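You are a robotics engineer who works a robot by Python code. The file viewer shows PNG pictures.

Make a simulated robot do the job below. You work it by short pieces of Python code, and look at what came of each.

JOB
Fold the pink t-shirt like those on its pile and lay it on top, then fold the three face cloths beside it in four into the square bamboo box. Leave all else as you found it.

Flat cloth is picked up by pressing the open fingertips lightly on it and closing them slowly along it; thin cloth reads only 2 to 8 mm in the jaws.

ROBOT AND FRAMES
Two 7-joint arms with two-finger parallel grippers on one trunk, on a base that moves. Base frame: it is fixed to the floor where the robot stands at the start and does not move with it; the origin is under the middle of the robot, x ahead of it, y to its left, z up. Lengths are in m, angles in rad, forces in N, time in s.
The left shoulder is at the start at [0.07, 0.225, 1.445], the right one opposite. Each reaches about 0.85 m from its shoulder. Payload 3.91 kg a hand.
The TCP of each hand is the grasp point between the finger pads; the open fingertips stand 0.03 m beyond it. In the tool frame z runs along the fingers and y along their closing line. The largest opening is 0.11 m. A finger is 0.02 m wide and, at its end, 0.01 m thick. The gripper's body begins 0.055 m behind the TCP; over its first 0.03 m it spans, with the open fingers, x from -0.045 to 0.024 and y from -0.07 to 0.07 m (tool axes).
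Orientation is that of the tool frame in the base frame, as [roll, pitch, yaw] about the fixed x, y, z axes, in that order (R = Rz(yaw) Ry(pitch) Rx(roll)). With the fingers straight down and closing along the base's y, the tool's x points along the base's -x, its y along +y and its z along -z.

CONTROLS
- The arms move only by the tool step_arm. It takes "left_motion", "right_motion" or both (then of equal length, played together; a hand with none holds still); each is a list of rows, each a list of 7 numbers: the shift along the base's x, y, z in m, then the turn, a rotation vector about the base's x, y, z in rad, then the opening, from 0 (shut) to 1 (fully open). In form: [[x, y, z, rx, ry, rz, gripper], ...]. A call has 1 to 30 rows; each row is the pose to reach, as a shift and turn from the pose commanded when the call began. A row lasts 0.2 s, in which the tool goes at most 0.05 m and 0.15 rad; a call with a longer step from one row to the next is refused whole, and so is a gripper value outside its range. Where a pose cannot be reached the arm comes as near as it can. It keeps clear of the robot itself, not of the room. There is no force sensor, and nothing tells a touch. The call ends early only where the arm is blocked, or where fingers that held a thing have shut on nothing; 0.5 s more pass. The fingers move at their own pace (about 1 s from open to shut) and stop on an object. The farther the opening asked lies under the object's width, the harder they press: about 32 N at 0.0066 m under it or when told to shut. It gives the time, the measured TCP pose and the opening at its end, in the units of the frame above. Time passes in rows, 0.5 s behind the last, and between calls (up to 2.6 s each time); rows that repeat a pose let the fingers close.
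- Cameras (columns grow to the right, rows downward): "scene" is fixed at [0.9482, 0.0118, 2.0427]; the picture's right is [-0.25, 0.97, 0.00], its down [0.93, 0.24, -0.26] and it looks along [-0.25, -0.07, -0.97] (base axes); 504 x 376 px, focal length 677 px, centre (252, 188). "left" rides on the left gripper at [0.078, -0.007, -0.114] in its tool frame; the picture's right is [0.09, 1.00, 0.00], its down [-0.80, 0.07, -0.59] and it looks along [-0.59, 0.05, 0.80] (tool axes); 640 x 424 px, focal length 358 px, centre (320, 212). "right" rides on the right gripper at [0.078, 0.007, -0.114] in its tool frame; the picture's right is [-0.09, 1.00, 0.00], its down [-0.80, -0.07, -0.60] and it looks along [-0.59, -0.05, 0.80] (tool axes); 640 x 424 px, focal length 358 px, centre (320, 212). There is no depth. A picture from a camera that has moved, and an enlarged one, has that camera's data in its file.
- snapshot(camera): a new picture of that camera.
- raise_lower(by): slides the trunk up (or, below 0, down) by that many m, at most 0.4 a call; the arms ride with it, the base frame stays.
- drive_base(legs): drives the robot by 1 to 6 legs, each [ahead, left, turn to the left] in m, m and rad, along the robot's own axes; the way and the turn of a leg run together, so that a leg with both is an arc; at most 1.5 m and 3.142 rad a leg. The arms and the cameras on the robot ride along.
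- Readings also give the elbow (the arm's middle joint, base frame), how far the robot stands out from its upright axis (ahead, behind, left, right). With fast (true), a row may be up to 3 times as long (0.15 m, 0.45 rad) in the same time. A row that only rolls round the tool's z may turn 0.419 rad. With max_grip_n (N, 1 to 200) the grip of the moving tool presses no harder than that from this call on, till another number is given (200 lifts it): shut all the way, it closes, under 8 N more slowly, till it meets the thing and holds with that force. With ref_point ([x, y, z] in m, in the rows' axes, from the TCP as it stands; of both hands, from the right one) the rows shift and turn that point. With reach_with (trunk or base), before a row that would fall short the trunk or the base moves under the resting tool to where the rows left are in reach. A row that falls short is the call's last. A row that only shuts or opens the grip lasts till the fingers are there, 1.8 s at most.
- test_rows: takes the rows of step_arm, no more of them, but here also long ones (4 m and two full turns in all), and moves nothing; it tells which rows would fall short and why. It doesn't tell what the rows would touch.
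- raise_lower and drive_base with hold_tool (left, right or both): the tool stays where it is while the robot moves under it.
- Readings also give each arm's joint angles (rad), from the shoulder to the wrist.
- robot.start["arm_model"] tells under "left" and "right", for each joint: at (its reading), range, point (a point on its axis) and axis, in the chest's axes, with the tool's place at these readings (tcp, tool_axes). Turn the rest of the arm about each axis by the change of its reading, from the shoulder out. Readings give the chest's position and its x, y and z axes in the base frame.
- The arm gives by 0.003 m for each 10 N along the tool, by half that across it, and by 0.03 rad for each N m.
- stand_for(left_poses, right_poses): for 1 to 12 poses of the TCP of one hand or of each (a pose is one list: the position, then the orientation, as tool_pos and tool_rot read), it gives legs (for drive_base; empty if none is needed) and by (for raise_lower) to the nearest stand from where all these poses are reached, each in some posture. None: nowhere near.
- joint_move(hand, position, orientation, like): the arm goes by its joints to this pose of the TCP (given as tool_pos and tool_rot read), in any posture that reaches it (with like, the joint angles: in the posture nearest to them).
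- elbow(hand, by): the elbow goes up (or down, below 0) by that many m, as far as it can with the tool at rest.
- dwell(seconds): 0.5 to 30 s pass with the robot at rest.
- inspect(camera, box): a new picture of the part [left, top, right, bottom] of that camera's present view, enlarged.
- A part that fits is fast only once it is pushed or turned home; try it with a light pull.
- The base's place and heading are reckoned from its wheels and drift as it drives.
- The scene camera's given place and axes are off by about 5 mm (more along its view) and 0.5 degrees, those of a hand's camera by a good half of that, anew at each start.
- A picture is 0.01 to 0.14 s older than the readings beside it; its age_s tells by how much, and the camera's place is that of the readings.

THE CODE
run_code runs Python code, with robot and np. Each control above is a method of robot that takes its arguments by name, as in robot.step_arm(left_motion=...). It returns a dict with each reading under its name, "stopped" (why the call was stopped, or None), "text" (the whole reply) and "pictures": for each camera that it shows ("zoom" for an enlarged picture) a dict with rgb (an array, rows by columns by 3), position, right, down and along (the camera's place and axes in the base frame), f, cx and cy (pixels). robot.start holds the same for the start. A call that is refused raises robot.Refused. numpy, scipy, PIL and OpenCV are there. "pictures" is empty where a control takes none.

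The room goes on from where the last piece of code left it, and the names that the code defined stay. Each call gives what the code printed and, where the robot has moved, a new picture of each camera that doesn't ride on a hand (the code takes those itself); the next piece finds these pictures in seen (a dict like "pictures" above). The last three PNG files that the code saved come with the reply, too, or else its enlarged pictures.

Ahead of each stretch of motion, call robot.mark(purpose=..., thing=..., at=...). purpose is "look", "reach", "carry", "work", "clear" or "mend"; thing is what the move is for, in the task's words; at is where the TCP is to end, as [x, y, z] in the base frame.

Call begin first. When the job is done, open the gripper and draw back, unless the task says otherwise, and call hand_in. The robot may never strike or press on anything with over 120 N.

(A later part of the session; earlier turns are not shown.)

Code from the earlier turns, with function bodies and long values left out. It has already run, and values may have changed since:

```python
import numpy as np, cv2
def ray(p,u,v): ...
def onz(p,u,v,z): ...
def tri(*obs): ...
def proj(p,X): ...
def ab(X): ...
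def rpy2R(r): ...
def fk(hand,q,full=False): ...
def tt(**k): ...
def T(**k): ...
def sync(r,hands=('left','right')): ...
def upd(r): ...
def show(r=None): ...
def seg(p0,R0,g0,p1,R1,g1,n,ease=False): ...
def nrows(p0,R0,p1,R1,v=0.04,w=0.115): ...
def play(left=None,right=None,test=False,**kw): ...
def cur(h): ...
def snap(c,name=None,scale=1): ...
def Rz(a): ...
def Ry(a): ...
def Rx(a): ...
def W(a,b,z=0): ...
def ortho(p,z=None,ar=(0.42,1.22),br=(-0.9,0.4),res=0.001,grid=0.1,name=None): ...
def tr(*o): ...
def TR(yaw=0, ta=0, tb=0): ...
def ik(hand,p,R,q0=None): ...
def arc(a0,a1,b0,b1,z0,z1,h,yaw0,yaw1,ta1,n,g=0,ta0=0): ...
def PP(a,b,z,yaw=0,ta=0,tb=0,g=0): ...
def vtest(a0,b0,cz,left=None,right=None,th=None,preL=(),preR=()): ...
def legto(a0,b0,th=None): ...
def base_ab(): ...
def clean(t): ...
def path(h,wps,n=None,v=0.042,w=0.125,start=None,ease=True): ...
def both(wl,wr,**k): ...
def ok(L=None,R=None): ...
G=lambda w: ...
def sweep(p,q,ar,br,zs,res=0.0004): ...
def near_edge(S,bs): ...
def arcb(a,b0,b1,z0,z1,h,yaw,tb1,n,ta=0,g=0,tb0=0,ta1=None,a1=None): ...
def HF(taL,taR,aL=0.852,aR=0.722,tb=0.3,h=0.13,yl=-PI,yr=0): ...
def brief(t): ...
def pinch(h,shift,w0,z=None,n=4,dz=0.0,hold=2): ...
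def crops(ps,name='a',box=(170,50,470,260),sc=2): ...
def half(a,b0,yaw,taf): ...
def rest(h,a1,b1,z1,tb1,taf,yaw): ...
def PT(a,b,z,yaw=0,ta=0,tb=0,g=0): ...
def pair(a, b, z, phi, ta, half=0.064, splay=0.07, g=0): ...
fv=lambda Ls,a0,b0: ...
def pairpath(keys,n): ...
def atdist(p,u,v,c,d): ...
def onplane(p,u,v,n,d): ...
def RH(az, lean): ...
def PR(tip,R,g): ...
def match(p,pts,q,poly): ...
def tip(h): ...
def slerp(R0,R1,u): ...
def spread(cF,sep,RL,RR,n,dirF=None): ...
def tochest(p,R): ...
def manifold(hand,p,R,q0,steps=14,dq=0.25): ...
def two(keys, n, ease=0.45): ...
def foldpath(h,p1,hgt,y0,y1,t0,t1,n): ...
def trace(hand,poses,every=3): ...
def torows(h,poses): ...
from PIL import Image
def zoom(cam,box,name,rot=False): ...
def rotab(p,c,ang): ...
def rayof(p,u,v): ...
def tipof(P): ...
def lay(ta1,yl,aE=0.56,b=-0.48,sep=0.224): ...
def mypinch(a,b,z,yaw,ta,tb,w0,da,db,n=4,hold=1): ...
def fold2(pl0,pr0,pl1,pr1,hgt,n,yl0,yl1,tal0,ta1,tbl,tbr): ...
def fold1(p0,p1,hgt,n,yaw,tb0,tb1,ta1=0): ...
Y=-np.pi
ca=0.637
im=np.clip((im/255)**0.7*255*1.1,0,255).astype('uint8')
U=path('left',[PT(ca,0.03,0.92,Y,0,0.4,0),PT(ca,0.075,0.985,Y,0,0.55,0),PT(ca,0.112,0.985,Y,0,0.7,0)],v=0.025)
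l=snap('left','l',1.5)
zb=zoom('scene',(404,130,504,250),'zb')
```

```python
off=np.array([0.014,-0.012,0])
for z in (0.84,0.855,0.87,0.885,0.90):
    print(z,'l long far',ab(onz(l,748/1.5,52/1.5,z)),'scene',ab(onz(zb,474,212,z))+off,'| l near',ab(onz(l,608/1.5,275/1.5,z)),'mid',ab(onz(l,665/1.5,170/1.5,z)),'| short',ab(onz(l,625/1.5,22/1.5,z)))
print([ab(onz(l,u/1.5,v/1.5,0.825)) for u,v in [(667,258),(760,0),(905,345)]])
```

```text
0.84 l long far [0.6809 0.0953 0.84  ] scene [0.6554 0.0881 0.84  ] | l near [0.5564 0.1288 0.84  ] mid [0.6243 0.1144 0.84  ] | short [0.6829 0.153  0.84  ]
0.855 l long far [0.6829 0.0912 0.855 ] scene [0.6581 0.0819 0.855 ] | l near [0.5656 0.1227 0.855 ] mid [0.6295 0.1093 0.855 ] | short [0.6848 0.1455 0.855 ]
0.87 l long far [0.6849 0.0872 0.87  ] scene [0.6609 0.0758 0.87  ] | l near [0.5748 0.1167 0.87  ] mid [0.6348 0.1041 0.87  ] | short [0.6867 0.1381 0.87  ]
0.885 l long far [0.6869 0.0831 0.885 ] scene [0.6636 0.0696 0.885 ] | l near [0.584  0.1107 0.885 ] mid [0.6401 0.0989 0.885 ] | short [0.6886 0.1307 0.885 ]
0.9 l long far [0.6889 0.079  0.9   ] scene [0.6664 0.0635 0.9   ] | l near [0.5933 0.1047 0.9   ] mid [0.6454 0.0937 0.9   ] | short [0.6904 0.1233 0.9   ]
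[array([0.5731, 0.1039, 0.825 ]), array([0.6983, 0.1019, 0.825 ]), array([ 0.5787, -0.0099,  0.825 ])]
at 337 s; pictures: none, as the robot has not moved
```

```python
keys=[(0.122,0.973,0.7),(0.128,0.958,0.7),(0.122,0.947,0.7),(0.105,0.944,0.7),(0.087,0.943,0.7),(0.069,0.941,0.69),(0.052,0.935,0.67),(0.038,0.923,0.62),(0.028,0.906,0.55),(0.021,0.886,0.47),(0.016,0.867,0.4),(0.013,0.852,0.35)]
D=[PT(ca,b,z,Y,0,tb,0) for b,z,tb in keys]
if ok(D,None):
    robot.mark(purpose='carry',thing='blue face cloth',at=list(map(float,D[-1][0])))
    play(D,None); show()
l=snap('left','l',1.5)
zb=zoom('scene',(404,130,504,250),'zb')
zb2=zoom('scene',(460,195,504,235),'zb2')
```

```text
left [0.5745 0.2743 0.8807] ab [0.6366 0.0034 0.8807] [-2.782  0.005  0.44 ] w 0.0085 err [-0.0006  0.0004  0.0005] q [1.115, 1.129, -2.155, 1.559, -0.726, -0.506, -1.122]
right [ 0.918  -0.4523  0.9977] ab [ 0.6378 -0.8003  0.9977] [-3.032  0.401 -1.082] w 0.0301 err [-0.0001  0.0015  0.0002] q [1.033, 1.555, -1.789, 1.951, -0.649, 0.096, 0.253]
t 342.3 stopped None base [0.4926, -0.2843, 0.437] chest [0.4939, -0.2808, 1.4451]
zb (504, 376)
zb2 (504, 376)
at 344 s; pictures: scene, l.png, zb.png, zb2.png
```

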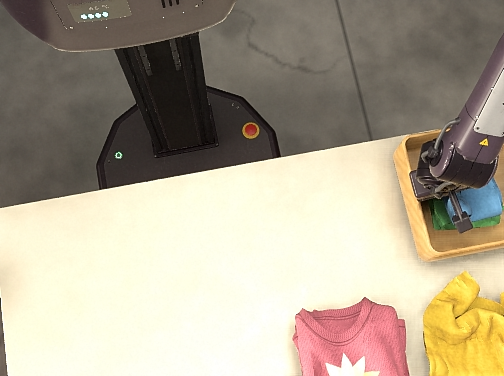

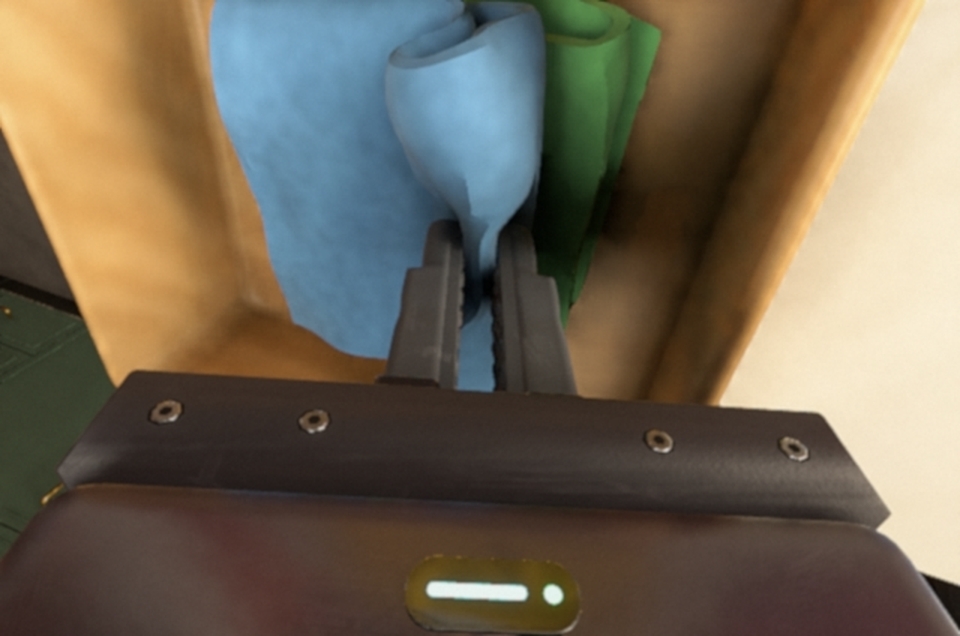

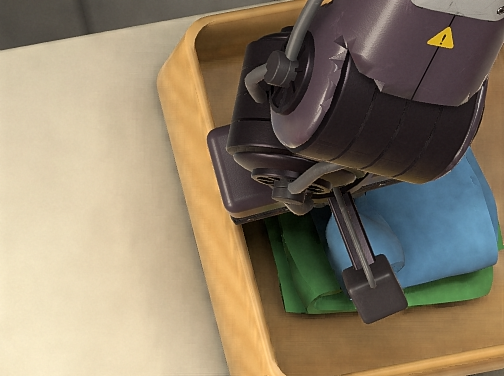

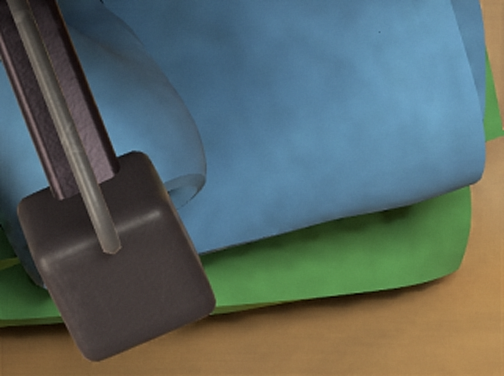

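```python
zy=zoom('scene',(404,262,504,376),'zy')
zy2=zoom('scene',(430,262,504,330),'zy2')
s=snap('scene')
ortho(s,0.81,(0.70,1.05),(-0.2,0.2),0.0005,0.05,'os')
```

```text
zy (504, 376)
zy2 (504, 376)
at 348 s; pictures: zy.png, zy2.png, os.png
```

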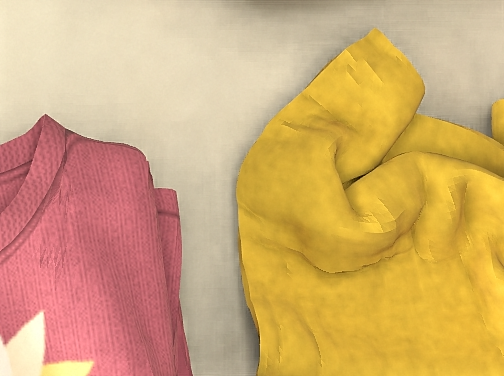

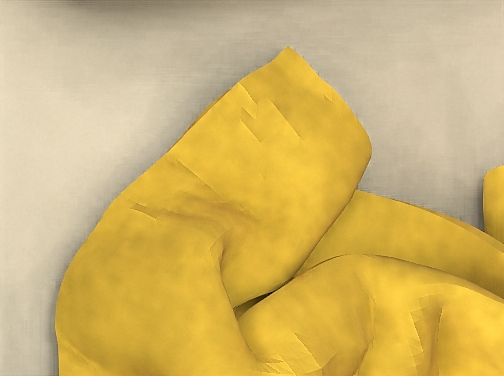

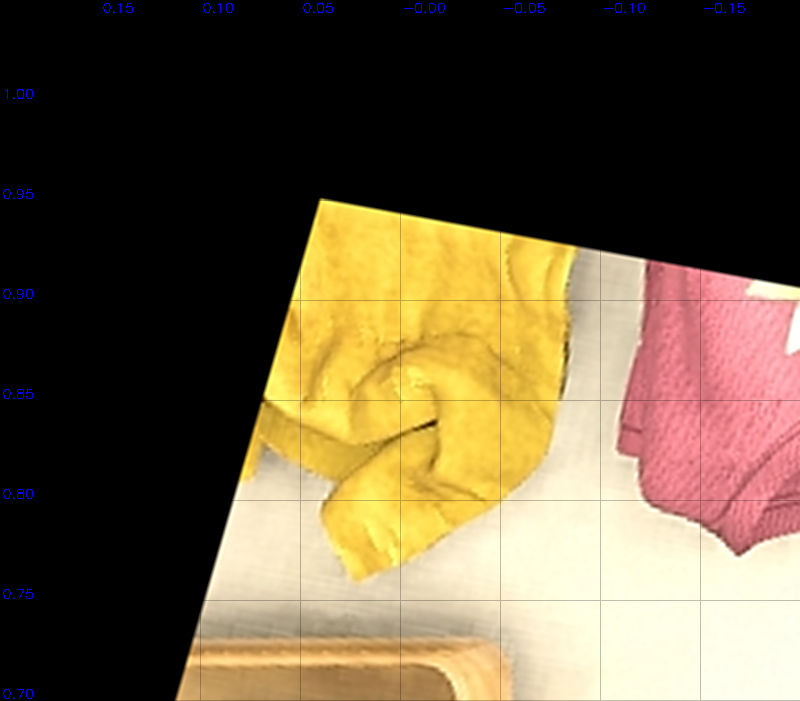

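```python
E=[PT(ca,0.004,0.854,Y,0,0.35,0),PT(ca,-0.003,0.857,Y,0,0.35,0),PT(ca,-0.003,0.857,Y,0,0.35,G(0.03)),
   PT(ca,-0.008,0.868,Y,0,0.33,G(0.03)),PT(ca,-0.017,0.886,Y,0,0.3,G(0.03)),PT(ca+0.003,-0.024,0.908,Y,0,0.26,G(0.03))]
E2=path('left',[PT(0.67,-0.02,0.945,-3.0,0.03,0.2,G(0.03)),PT(0.73,-0.005,0.95,-2.8,0.05,0.1,G(0.03)),PT(0.785,0.005,0.915,-2.62,0.05,0.05,G(0.03))],start=E[-1],v=0.03)
print(len(E+E2),brief(play(E+E2,None,test=True)))
for ta,tb in [(0,0),(0.05,0.05),(0.0,0.1),(0.1,0.1)]:
    P_=path('left',[PT(0.795,0.007,0.801,-2.62,ta,tb,G(0.03))],start=E2[-1],n=4)
    print(ta,tb,brief(play(E+E2+P_,None,test=True)))
```

```text
12 OK
0 0 OK
0.05 0.05 OK
0.0 0.1 OK
0.1 0.1 OK
at 348 s; pictures: scene
```

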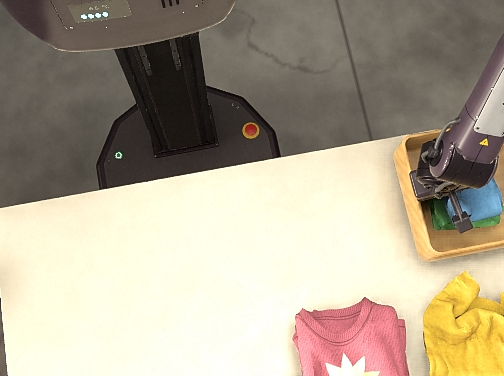

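```python
E2a=path('left',[PT(0.655,-0.02,0.94,-3.05,0.03,0.2,G(0.03)),PT(0.70,-0.01,0.958,-2.9,0.05,0.15,G(0.03))],start=E[-1],n=4)
robot.mark(purpose='clear',thing='blue face cloth',at=list(map(float,E2a[-1][0])))
play(E+E2a,None); show()
l=snap('left','l',1.5)
zb=zoom('scene',(404,130,504,250),'zb')
```

```text
left [0.6376 0.2848 0.9879] ab [ 0.6982 -0.014   0.9879] [-3.007 -0.078  0.677] w 0.0297 err [-0.0005  0.0003  0.0003] q [1.314, 1.353, -1.95, 1.726, -0.96, -0.302, -0.986]
right [ 0.9179 -0.452   0.9979] ab [ 0.6378 -0.8     0.9979] [-3.03   0.401 -1.082] w 0.0301 err [-0.0002  0.0018  0.0004] q [1.033, 1.555, -1.789, 1.953, -0.648, 0.096, 0.251]
t 351.4 stopped None base [0.4926, -0.2843, 0.437] chest [0.4938, -0.2804, 1.445]
zb (504, 376)
at 351 s; pictures: scene, l.png, zb.png
```

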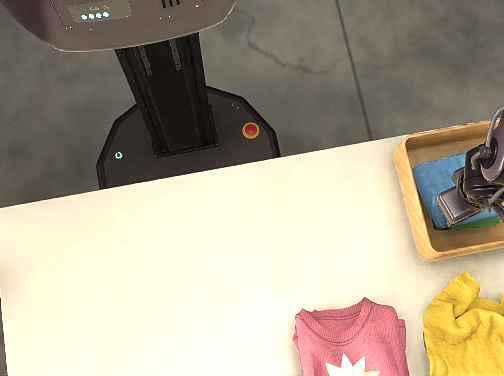

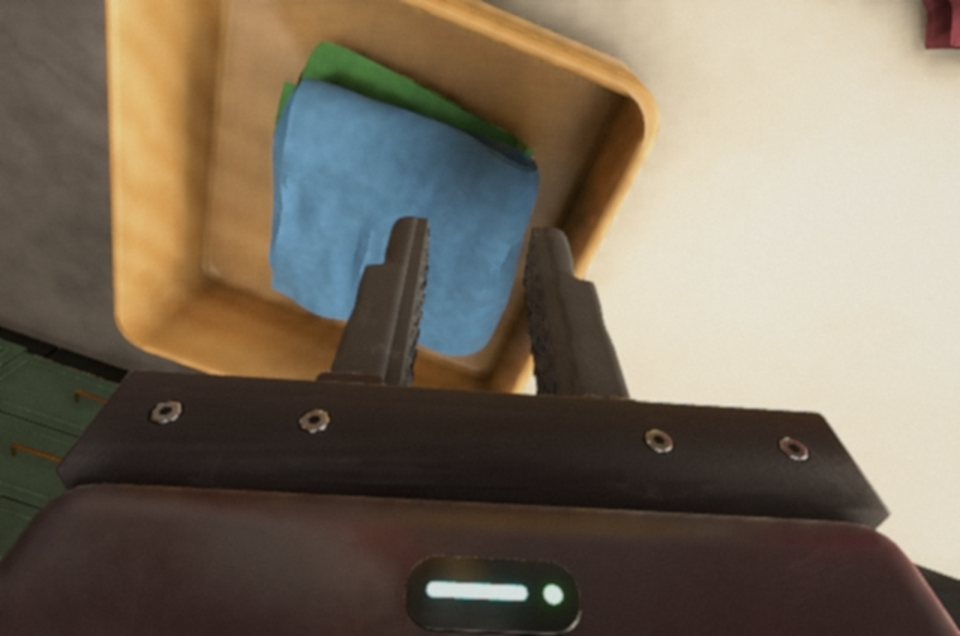

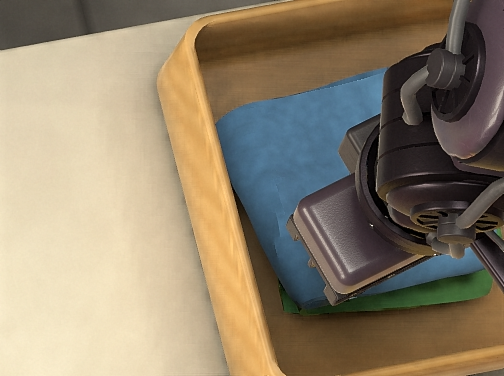

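```python
zl=zoom('left',(160,10,380,250),'zl')
for uv in [(300,80),(537,168),(470,355),(275,285)]: print(uv,ab(onz(l,uv[0]/1.5,uv[1]/1.5,0.84)))
E3=path('left',[PT(0.745,0.0,0.945,-2.75,0.05,0.08,G(0.03)),PT(0.79,0.005,0.895,-2.62,0.03,0.03,G(0.03))],n=5)
if ok(E3,None):
    robot.mark(purpose='reach',thing='yellow face cloth',at=list(map(float,E3[-1][0])))
    play(E3,None); show()
l2=snap('left','l',1.5)
zb=zoom('scene',(404,130,504,250),'zb')
```

```text
zl (640, 424)
(300, 80) [0.693  0.0961 0.84  ]
(537, 168) [ 0.6949 -0.026   0.84  ]
(470, 355) [ 0.5736 -0.0315  0.84  ]
(275, 285) [0.5735 0.0931 0.84  ]
left [0.7117 0.3403 0.9246] ab [0.7889 0.0046 0.9246] [-3.126 -0.035  0.962] w 0.0297 err [-0.0004  0.0004 -0.0004] q [1.206, 0.993, -1.955, 1.129, -0.841, 0.056, -0.834]
right [ 0.9175 -0.4522  0.998 ] ab [ 0.6374 -0.8     0.998 ] [-3.03   0.401 -1.082] w 0.0301 err [-0.0006  0.0016  0.0005] q [1.033, 1.559, -1.789, 1.957, -0.648, 0.094, 0.251]
t 352.9 stopped None base [0.4926, -0.2843, 0.437] chest [0.4941, -0.2802, 1.4445]
zb (504, 376)
at 353 s; pictures: scene, zl.png, l.png, zb.png
```

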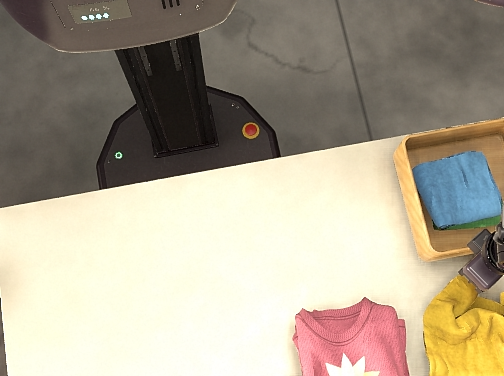

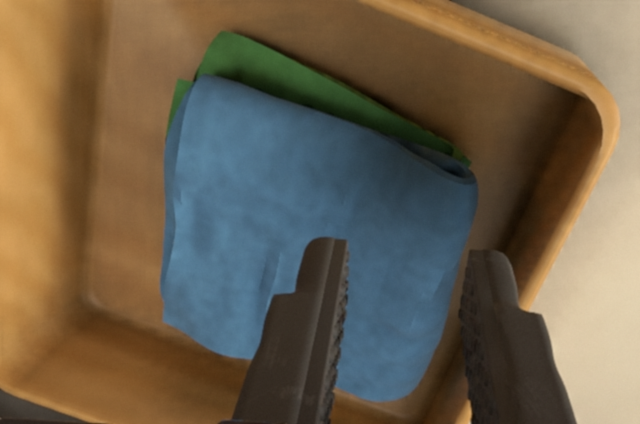

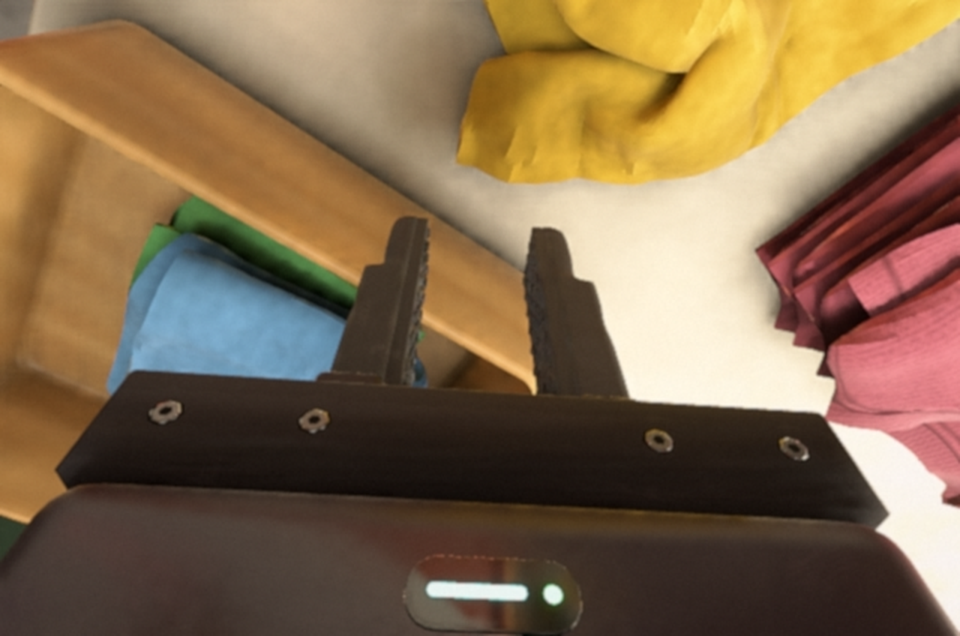

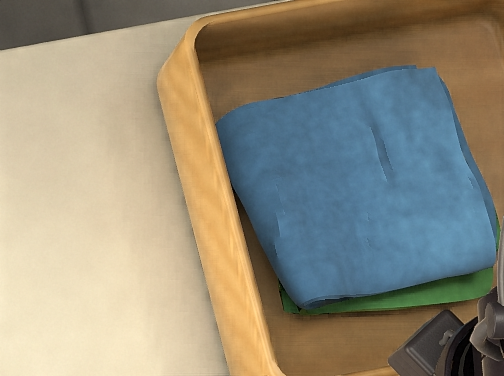

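```python
zl=zoom('left',(280,10,440,140),'zl')
for z in (0.803,0.81,0.82,0.83):
    print(z,'l',ab(onz(l2,457/1.5,160/1.5,z)),ab(onz(l2,478/1.5,68/1.5,z)),'scene',ab(onz(zy2,290,46,z)),ab(onz(zy2,371,152,z)))
# box reference in both cameras
print('box rim l',ab(onz(l2,535/1.5,390/1.5,0.88)),ab(onz(l2,300/1.5,255/1.5,0.88)), 'base',ab(onz(l2,300/1.5,143/1.5,0.80)))
print('pile corner l',ab(onz(l2,757/1.5,250/1.5,0.805)),'scene',ab(onz(zy,177,190,0.805)))
```

```text
zl (640, 424)
0.803 l [0.7795 0.0116 0.803 ] [0.8161 0.0255 0.803 ] scene [0.7578 0.0248 0.803 ] [0.7966 0.0418 0.803 ]
0.81 l [0.7816 0.0126 0.81  ] [0.8171 0.0261 0.81  ] scene [0.7584 0.0224 0.81  ] [0.797  0.0393 0.81  ]
0.82 l [0.7846 0.014  0.82  ] [0.8185 0.0269 0.82  ] scene [0.7593 0.0191 0.82  ] [0.7975 0.0358 0.82  ]
0.83 l [0.7876 0.0154 0.83  ] [0.8199 0.0277 0.83  ] scene [0.7601 0.0157 0.83  ] [0.7981 0.0323 0.83  ]
box rim l [ 0.7429 -0.0544  0.88  ] [0.7447 0.048  0.88  ] base [0.7446 0.0729 0.8   ]
pile corner l [ 0.8274 -0.1323  0.805 ] scene [ 0.8243 -0.1063  0.805 ]
at 353 s; pictures: zl.png
```

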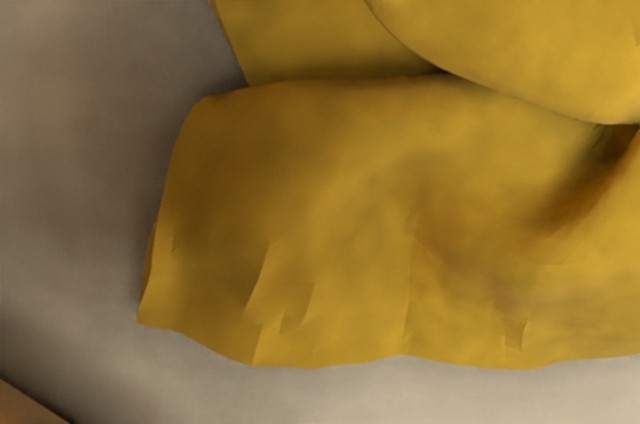

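```python
w0=0.028; yw=-2.77
e1=np.array([np.cos(yw+np.pi),np.sin(yw+np.pi)]); nin=np.array([e1[1],-e1[0]])
pc=np.array([0.780,0.012])+0.0115*e1+0.011*nin
print(pc,nin)
for ta in (-0.1,-0.07,-0.04):
    L=path('left',[PT(pc[0]+0.001,pc[1],0.84,yw,ta,0.03,G(w0)),PT(pc[0],pc[1],0.8015,yw,ta,0.03,G(w0))],n=6)
    L+=mypinch(pc[0],pc[1],0.8015,yw,ta,0.03,w0,0.011*nin[0],0.011*nin[1],hold=2)
    res=brief(play(L,None,test=True)); print(ta,res)
    if res=='OK': break
P_=L[5]
for x,y in [(-0.045,0.07),(-0.045,-0.07),(0.024,0.07),(0.024,-0.07)]:
    print(ab(P_[0]+P_[1]@np.array([x,y,-0.055])))
```

```text
[0.7947 0.0059] [ 0.3631 -0.9318]
-0.1 OK
[ 0.7865 -0.0781  0.8853]
[0.7363 0.0522 0.8942]
[ 0.8506 -0.0531  0.8796]
[0.8004 0.0773 0.8885]
at 353 s; pictures: scene
```

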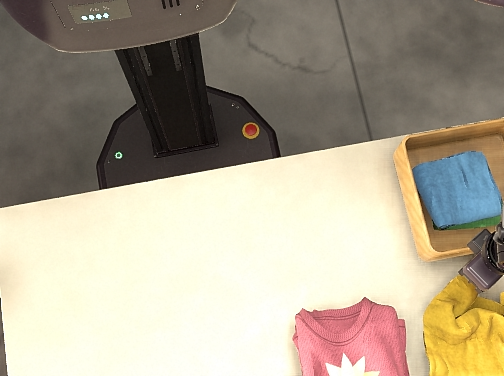

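```python
robot.mark(purpose='reach',thing='yellow face cloth',at=list(map(float,L[-1][0])))
play(L,None); show()
l=snap('left','l',1.5)
zl=zoom('left',(240,60,420,200),'zl')
```

```text
left [0.7288 0.3397 0.8352] ab [ 0.8041 -0.0032  0.8352] [-3.075  0.084  0.808] w 0.004 err [0.0013 0.0028 0.0039] q [0.948, 0.424, -2.285, 0.251, -0.709, 0.597, -0.892]
right [ 0.9183 -0.4535  0.9973] ab [ 0.6376 -0.8015  0.9973] [-3.03   0.403 -1.082] w 0.0301 err [ 0.0002  0.0003 -0.0002] q [1.031, 1.552, -1.791, 1.948, -0.646, 0.096, 0.251]
t 355.5 stopped None base [0.4926, -0.2843, 0.437] chest [0.4939, -0.2829, 1.4462]
zl (640, 424)
at 356 s; pictures: scene, l.png, zl.png
```

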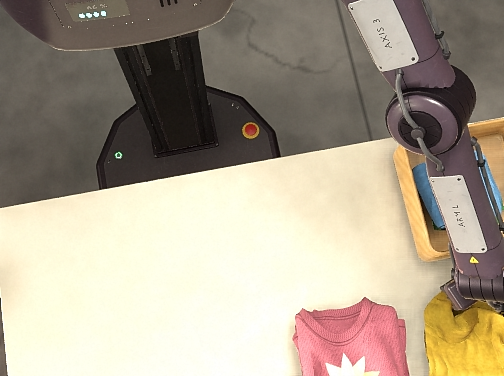

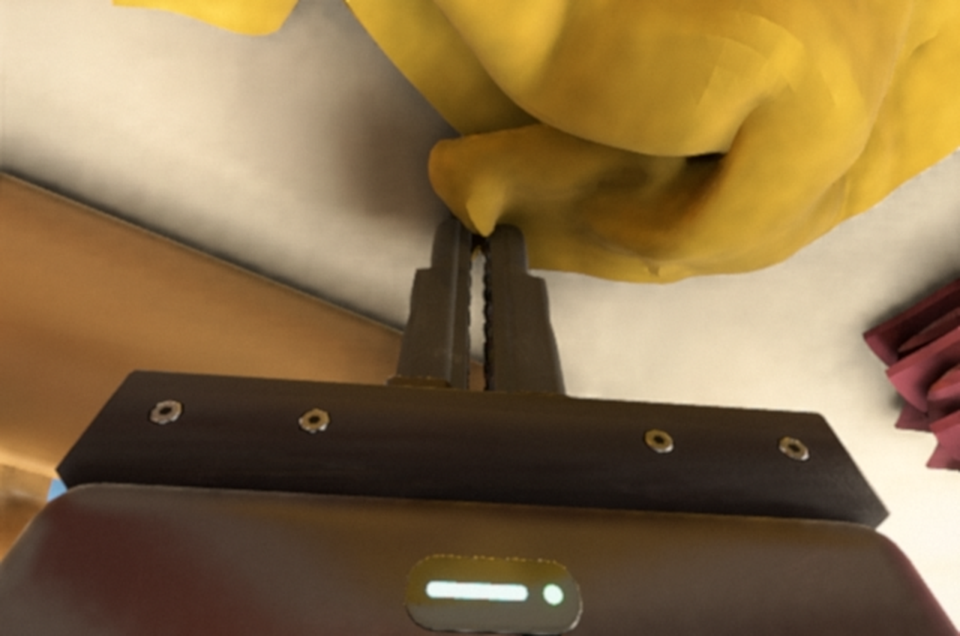

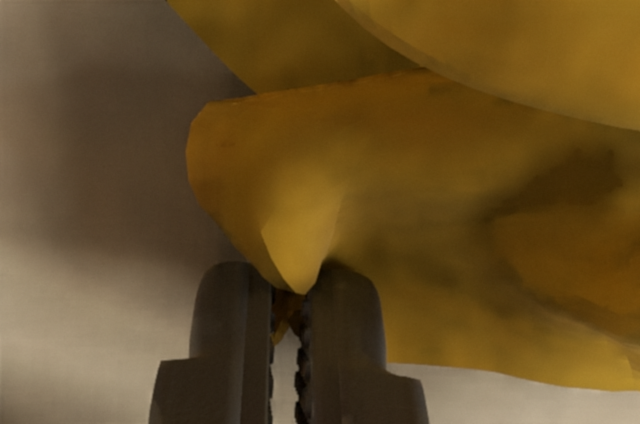

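```python
wl=[PT(0.812,0.0,0.88,-2.77,-0.02,0.03,0),PT(0.83,0.0,1.04,-2.8,0.08,0.05,0),PT(0.815,-0.02,1.19,-2.9,0.12,0.05,0),PT(0.77,-0.10,1.255,-3.1,0.15,0.0,0),PT(0.735,-0.24,1.25,-3.4,0.15,-0.05,0),PT(0.745,-0.35,1.22,-3.65,0.12,-0.1,0),PT(0.765,-0.41,1.205,-3.8,0.1,-0.1,0)]
L=path('left',wl,n=26)
R=[cur('right')]*14+path('right',[PR(W(0.68,-0.68,0.98),RH(1.4,0.8),G(0.026)),PR(W(0.71,-0.58,0.99),RH(1.25,1.1),G(0.026))],n=12)
print(max(np.linalg.norm(L[i+1][0]-L[i][0]) for i in range(len(L)-1)))
print(brief(play(L,R,test=True)))
```

```text
0.04016478873876373
OK
at 356 s; pictures: scene
```

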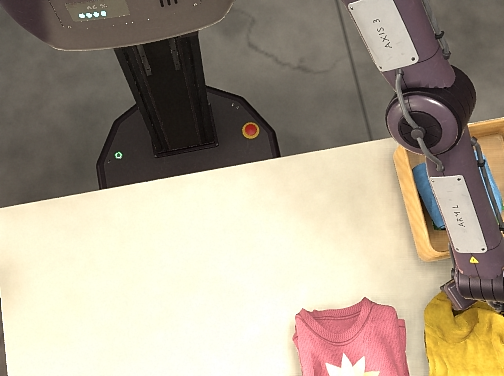

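```python
robot.mark(purpose='carry',thing='yellow face cloth',at=list(map(float,L[-1][0])))
play(L,R); show()
l=snap('left','l',1.5)
r_=snap('right','r',1.5)
zs=zoom('scene',(170,240,330,370),'zs')
```

```text
left [ 0.8629 -0.0431  1.2339] ab [ 0.7623 -0.4066  1.2339] [ 3.124 -0.136 -0.222] w 0.0024 err [ 0.0001  0.0004 -0.0008] q [2.161, 0.45, -2.072, 2.002, -1.04, 0.293, -0.695]
right [ 0.893  -0.2483  1.0039] ab [ 0.7021 -0.6051  1.0039] [-3.138  1.103 -1.445] w 0.0271 err [0.0004 0.0005 0.0003] q [0.78, 1.176, -1.768, 1.808, 0.045, 0.384, 0.717]
t 361.9 stopped None base [0.4926, -0.2843, 0.437] chest [0.4957, -0.2813, 1.4461]
zs (504, 376)
at 364 s; pictures: scene, l.png, r.png, zs.png
```

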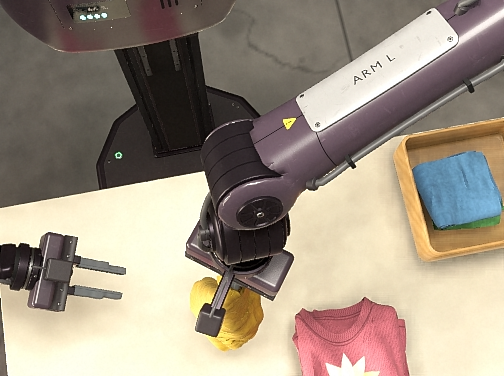

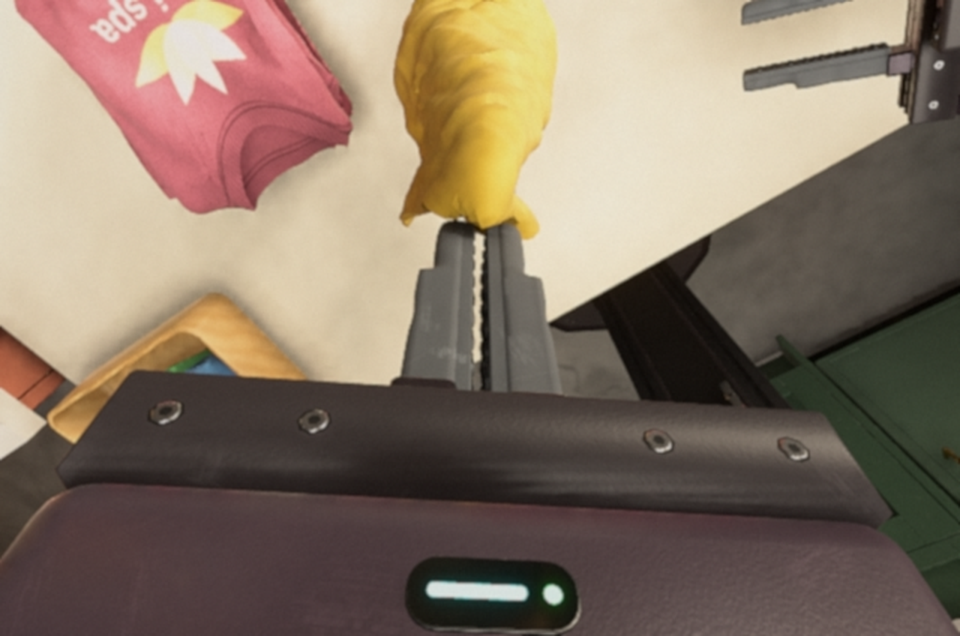

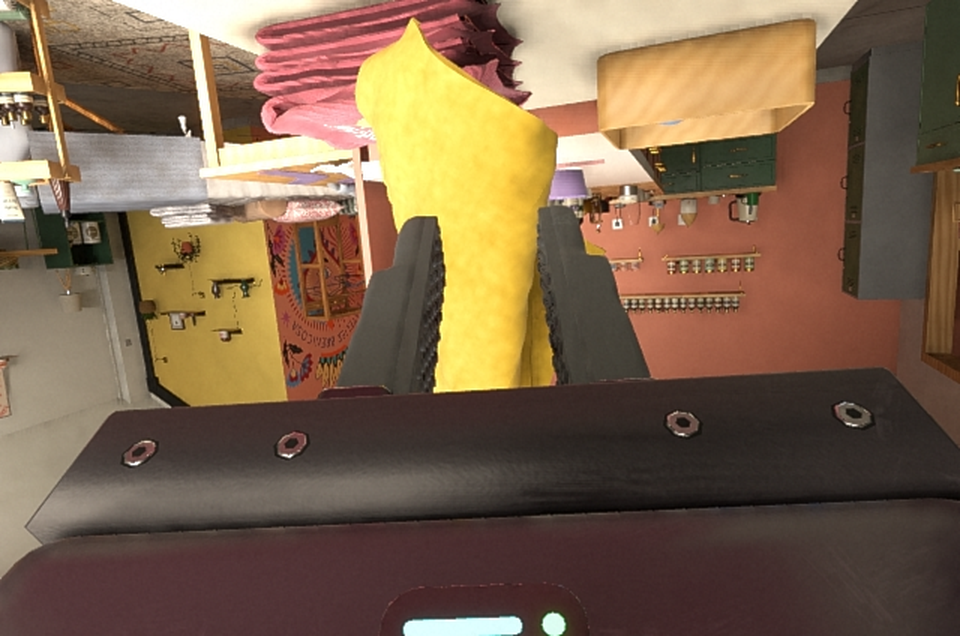

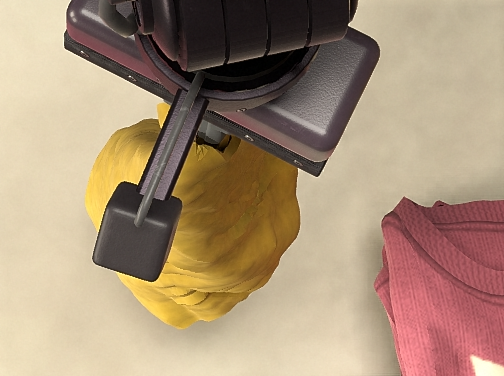

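```python
zl=zoom('left',(250,90,390,190),'zl')
zr=zoom('right',(300,110,460,270),'zr')
zs=zoom('scene',(190,255,270,320),'zs')
```

```text
zl (640, 424)
zr (640, 424)
zs (504, 376)
at 368 s; pictures: zl.png, zr.png, zs.png
```

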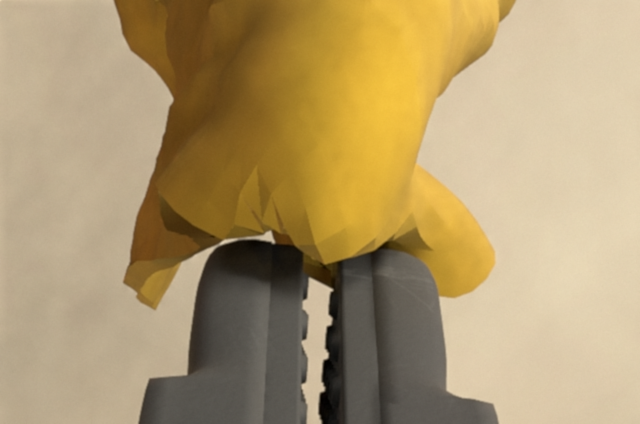

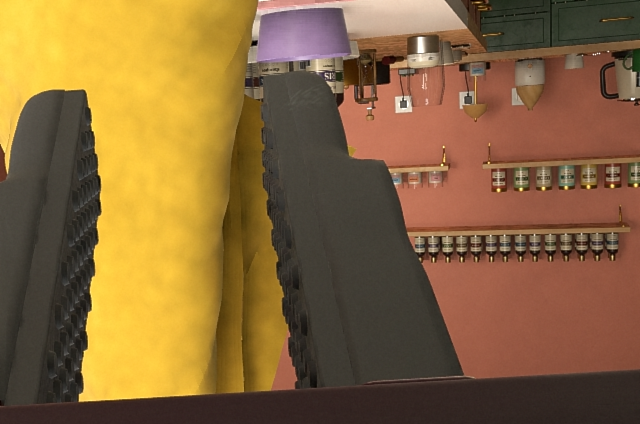

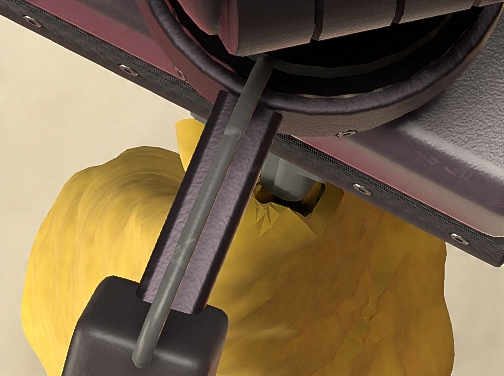

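```python
L=path('left',[PT(0.77,-0.41,1.205,-1.95,0.1,-0.1,0)],n=14)
if ok(L,None):
    robot.mark(purpose='work',thing='yellow face cloth',at=list(map(float,L[-1][0])))
    play(L,None); show()
robot.dwell(seconds=0.5) if False else None
l=snap('left','l',1.5)
r_=snap('right','r',1.5)
zs=zoom('scene',(170,240,330,370),'zs')
```

```text
left [ 0.8663 -0.0411  1.2348] ab [ 0.7662 -0.4063  1.2348] [3.016 0.059 1.618] w 0.0022 err [-0.001   0.0003  0.0001] q [1.99, 0.511, -1.874, 1.962, -1.227, 0.216, 1.072]
right [ 0.8933 -0.2488  1.0034] ab [ 0.7022 -0.6057  1.0034] [-3.138  1.101 -1.445] w 0.0271 err [ 0.0007 -0.     -0.0002] q [0.78, 1.178, -1.768, 1.808, 0.045, 0.386, 0.719]
t 373.1 stopped None base [0.4926, -0.2843, 0.437] chest [0.4956, -0.2812, 1.4455]
zs (504, 376)
at 375 s; pictures: scene, l.png, r.png, zs.png
```

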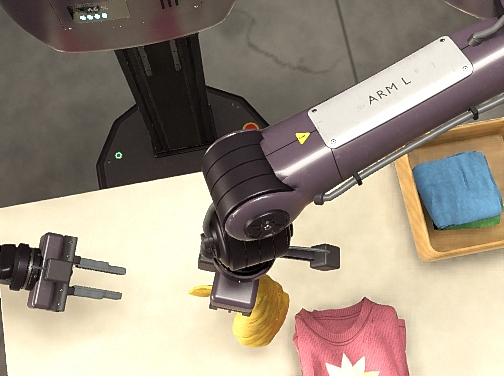

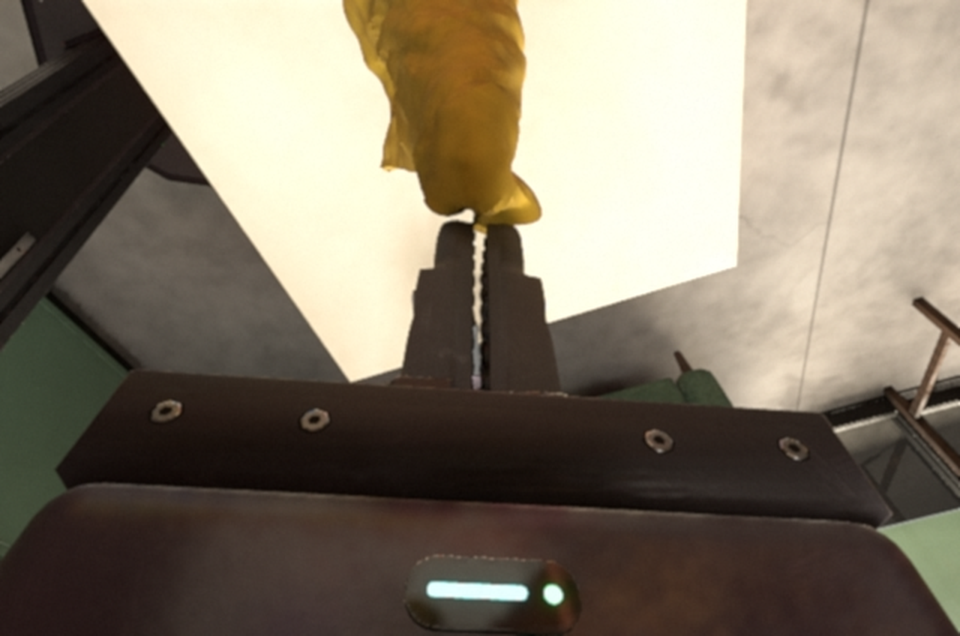

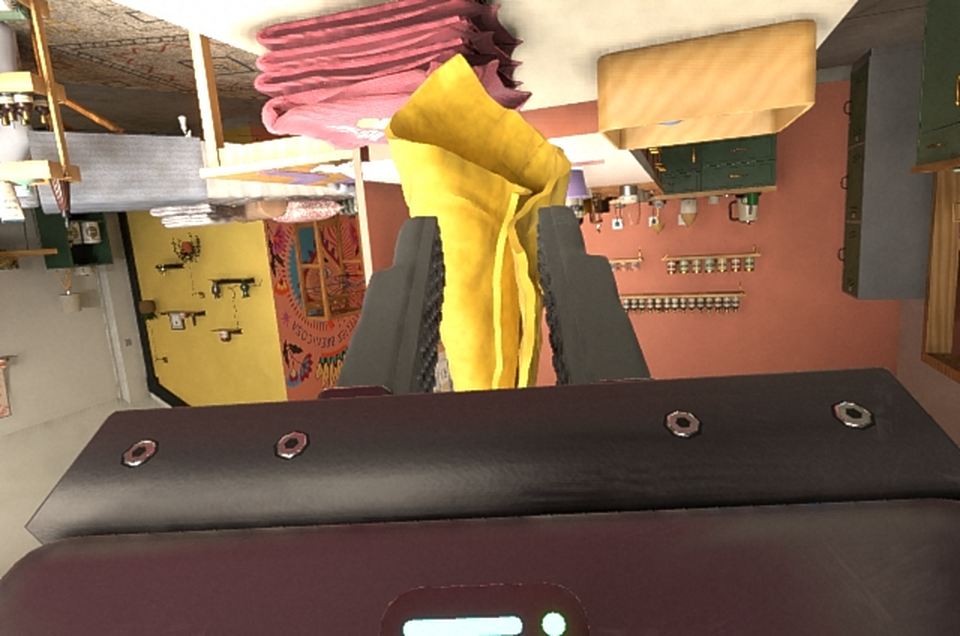

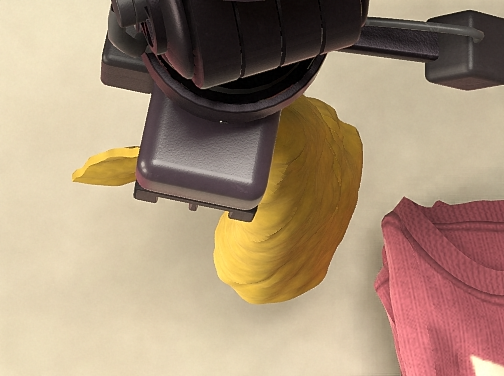

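```python
zr=zoom('right',(290,90,410,200),'zr')
zl=zoom('left',(230,80,390,190),'zl')
zs=zoom('scene',(180,270,230,310),'zs')
print(robot.dwell.__doc__)
```

```text
zr (640, 424)
zl (640, 424)
zs (504, 376)
None
at 379 s; pictures: zr.png, zl.png, zs.png
```

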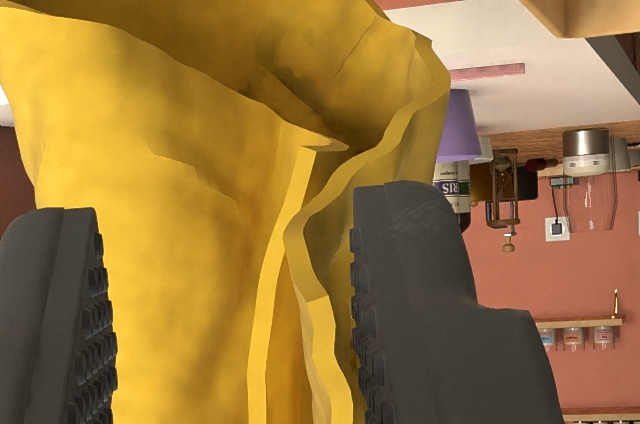

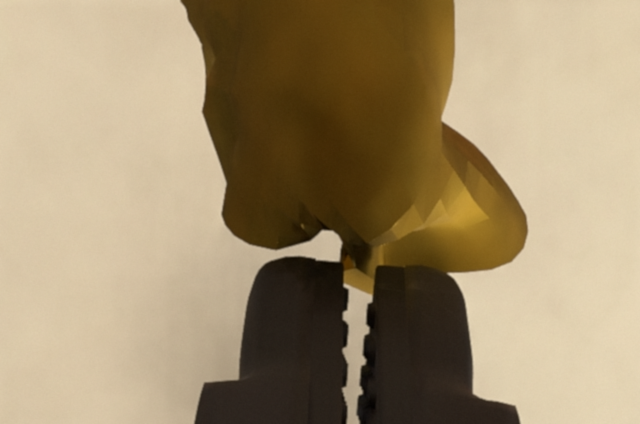

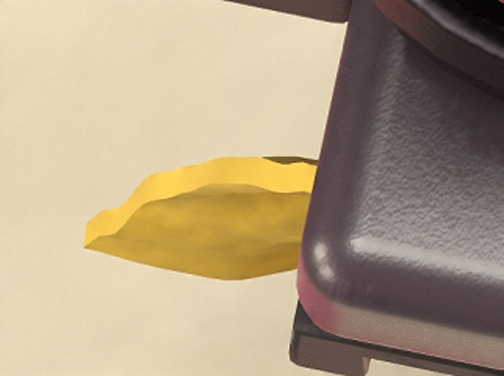

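```python
def shifted(p,da,db):
    q=dict(p); q['position']=np.array(p['position'])+W(da,db,0)-W(0,0,0); return q
zs_=shifted(zs,0.012,-0.010)
print('B'); B_=tr((zr,318,298),(zs_,86,240))
print('B bottom edge'); tr((zr,290,240),(zs_,232,279))
print('A?'); tr((zr,303,148),(zs_,86,240))
zr2=zoom('right',(290,90,410,200),'zr')
zs2=zoom('scene',(180,270,230,310),'zs')
```

```text
B
[ 0.7363 -0.4775  0.9974] [0.01 0.01]
B bottom edge
[ 0.7467 -0.4558  0.9863] [0.0089 0.0089]
A?
[ 0.7347 -0.48    0.9693] [0.0081 0.0081]
zr (640, 424)
zs (504, 376)
at 379 s; pictures: zr.png, zs.png
```

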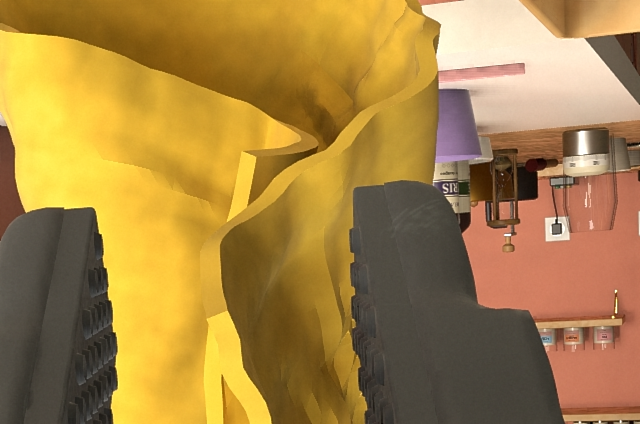

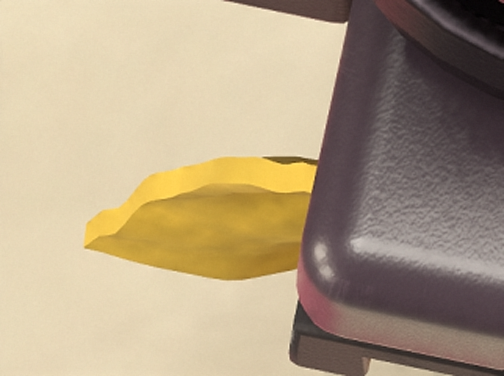

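```python
r=robot.dwell(seconds=3)
print(r['text'][:300])
ims=[]
for i in range(4):
    p=robot.inspect(camera='right',box=[290,90,410,200])['pictures']['zoom']
    print(p.get('age_s')); ims.append(p['rgb'].astype('uint8'))
Image.fromarray(np.vstack([np.hstack(ims[:2]),np.hstack(ims[2:])])).save('seq.png')
zs=zoom('scene',(170,240,330,370),'zs')
```

```text
time: 381.6
left_tool_pos: [0.8665, -0.041, 1.2349]
left_tool_rot: [3.016, 0.059, 1.618]
left_grip_width: 0.0022
left_joint angles: [1.99, 0.511, -1.874, 1.96, -1.227, 0.218, 1.072]
left_elbow: [0.63, 0.175, 1.55]
right_tool_pos: [0.8933, -0.2488, 1.0034]
right_tool_rot: [-3.138, 1.101, -1.445]
righ
0.038
0.039
0.039
0.039
zs (504, 376)
at 382 s; pictures: scene, seq.png, zs.png
```

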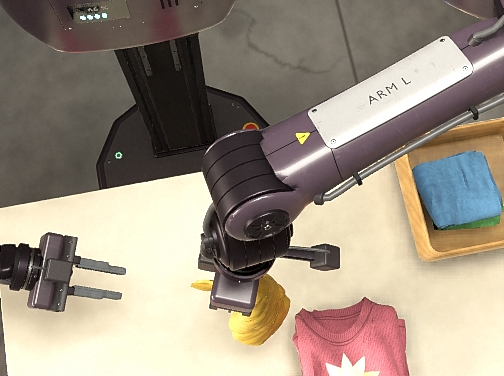

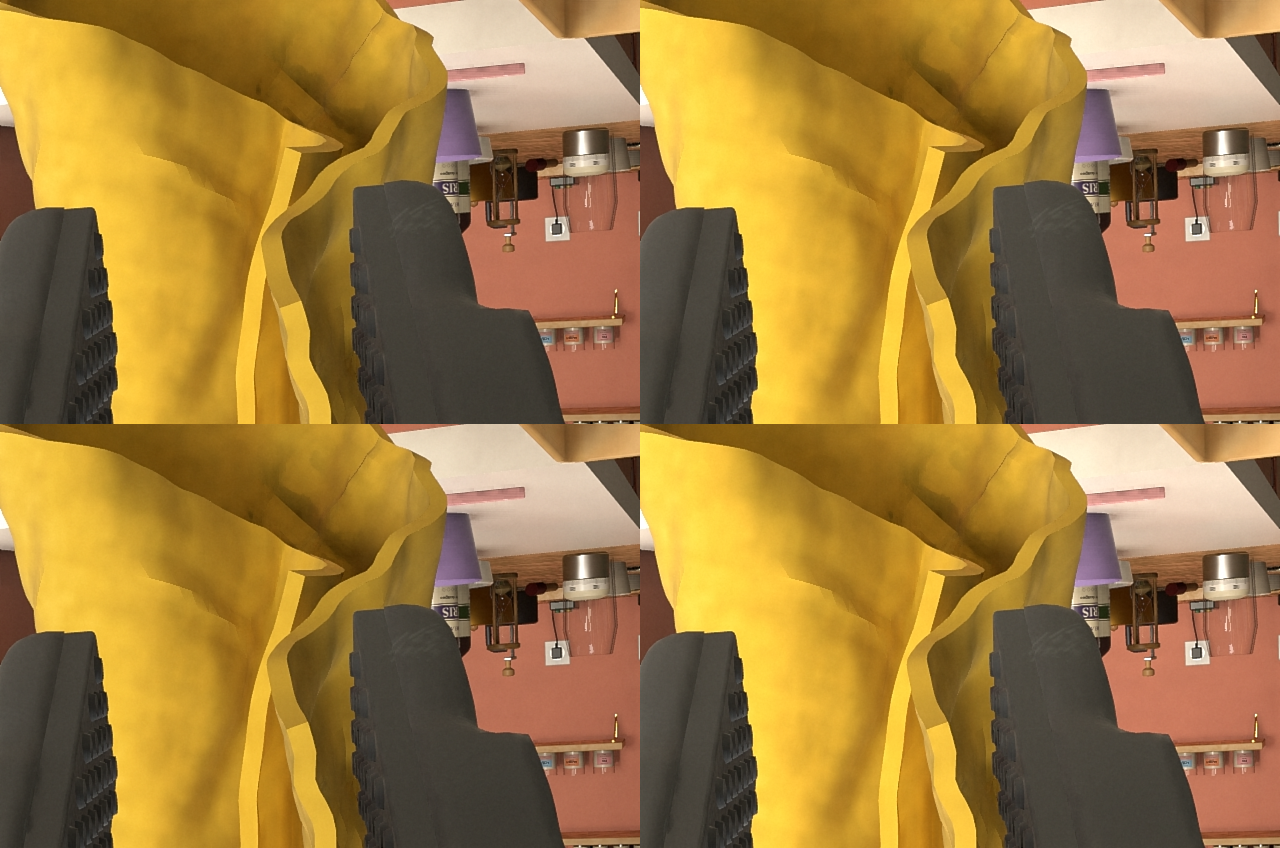

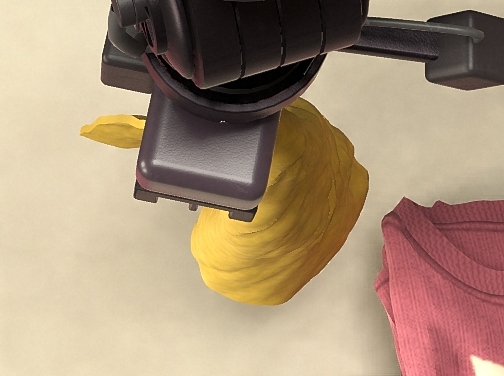

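```python
for uv in [(73,180),(80,132),(140,130),(140,165)]: print(uv,ab(onz(zs,*uv,0.997))+[0.012,-0.01,0])
o,dd=rayof(r_,460/1.5,55/1.5)
for t in (0.30,0.34,0.38,0.42): print('D ray',ab(o+dd*t))
o,dd=rayof(r_,388/1.5,130/1.5)
for t in (0.28,0.30,0.34,0.38): print('side ray',ab(o+dd*t))
for uv in [(368,180),(270,303),(195,255)]: print(uv,ab(onz(zs,*uv,0.90))+[0.012,-0.01,0])
o,dd=rayof(zr,318,298)
for t in (0.22,0.24,0.26): print('B ray',ab(o+dd*t))
```

```text
(73, 180) [ 0.7562 -0.4806  0.997 ]
(80, 132) [ 0.7318 -0.473   0.997 ]
(140, 130) [ 0.7366 -0.4414  0.997 ]
(140, 165) [ 0.7549 -0.4445  0.997 ]
D ray [ 0.7565 -0.4652  0.8995]
D ray [ 0.7704 -0.4295  0.888 ]
D ray [ 0.7843 -0.3938  0.8766]
D ray [ 0.7982 -0.3581  0.8652]
side ray [ 0.7863 -0.4925  0.9353]
side ray [ 0.7959 -0.4753  0.9317]
side ray [ 0.815  -0.4409  0.9246]
side ray [ 0.8342 -0.4066  0.9174]
(368, 180) [ 0.7763 -0.3201  0.9   ]
(270, 303) [ 0.8341 -0.3886  0.9   ]
(195, 255) [ 0.7999 -0.4259  0.9   ]
B ray [ 0.7131 -0.522   0.9959]
B ray [ 0.7186 -0.5028  0.9969]
B ray [ 0.7242 -0.4836  0.9979]
at 382 s; pictures: none, as the robot has not moved
```

```python
L=path('left',[PT(0.757,-0.435,1.16,-1.95,0.1,-0.1,0),PT(0.755,-0.44,1.122,-1.95,0.1,-0.1,0)],n=9)
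R=path('right',[PR(W(0.715,-0.572,0.945),RH(1.4,1.1),G(0.034))],n=9)
if ok(L,R):
    robot.mark(purpose='reach',thing='yellow face cloth',at=list(map(float,R[-1][0])))
    play(L,R); show()
r_=snap('right','r',1.5)
l=snap('left','l',1.5)
zs=zoom('scene',(130,230,290,360),'zs')
```

```text
left [ 0.8658 -0.0747  1.1511] ab [ 0.7515 -0.4365  1.1511] [3.016 0.059 1.618] w 0.0022 err [-0.0007  0.0002 -0.0006] q [1.826, 0.391, -1.96, 1.925, -1.11, 0.03, 1.131]
right [ 0.8985 -0.2382  0.9582] ab [ 0.7114 -0.5983  0.9582] [-3.128  1.101 -1.286] w 0.034 err [ 0.0008  0.0004 -0.0004] q [0.794, 1.011, -1.791, 1.571, -0.037, 0.545, 0.641]
t 384.3 stopped None base [0.4926, -0.2843, 0.437] chest [0.4962, -0.281, 1.4456]
zs (504, 376)
at 386 s; pictures: scene, r.png, l.png, zs.png
```

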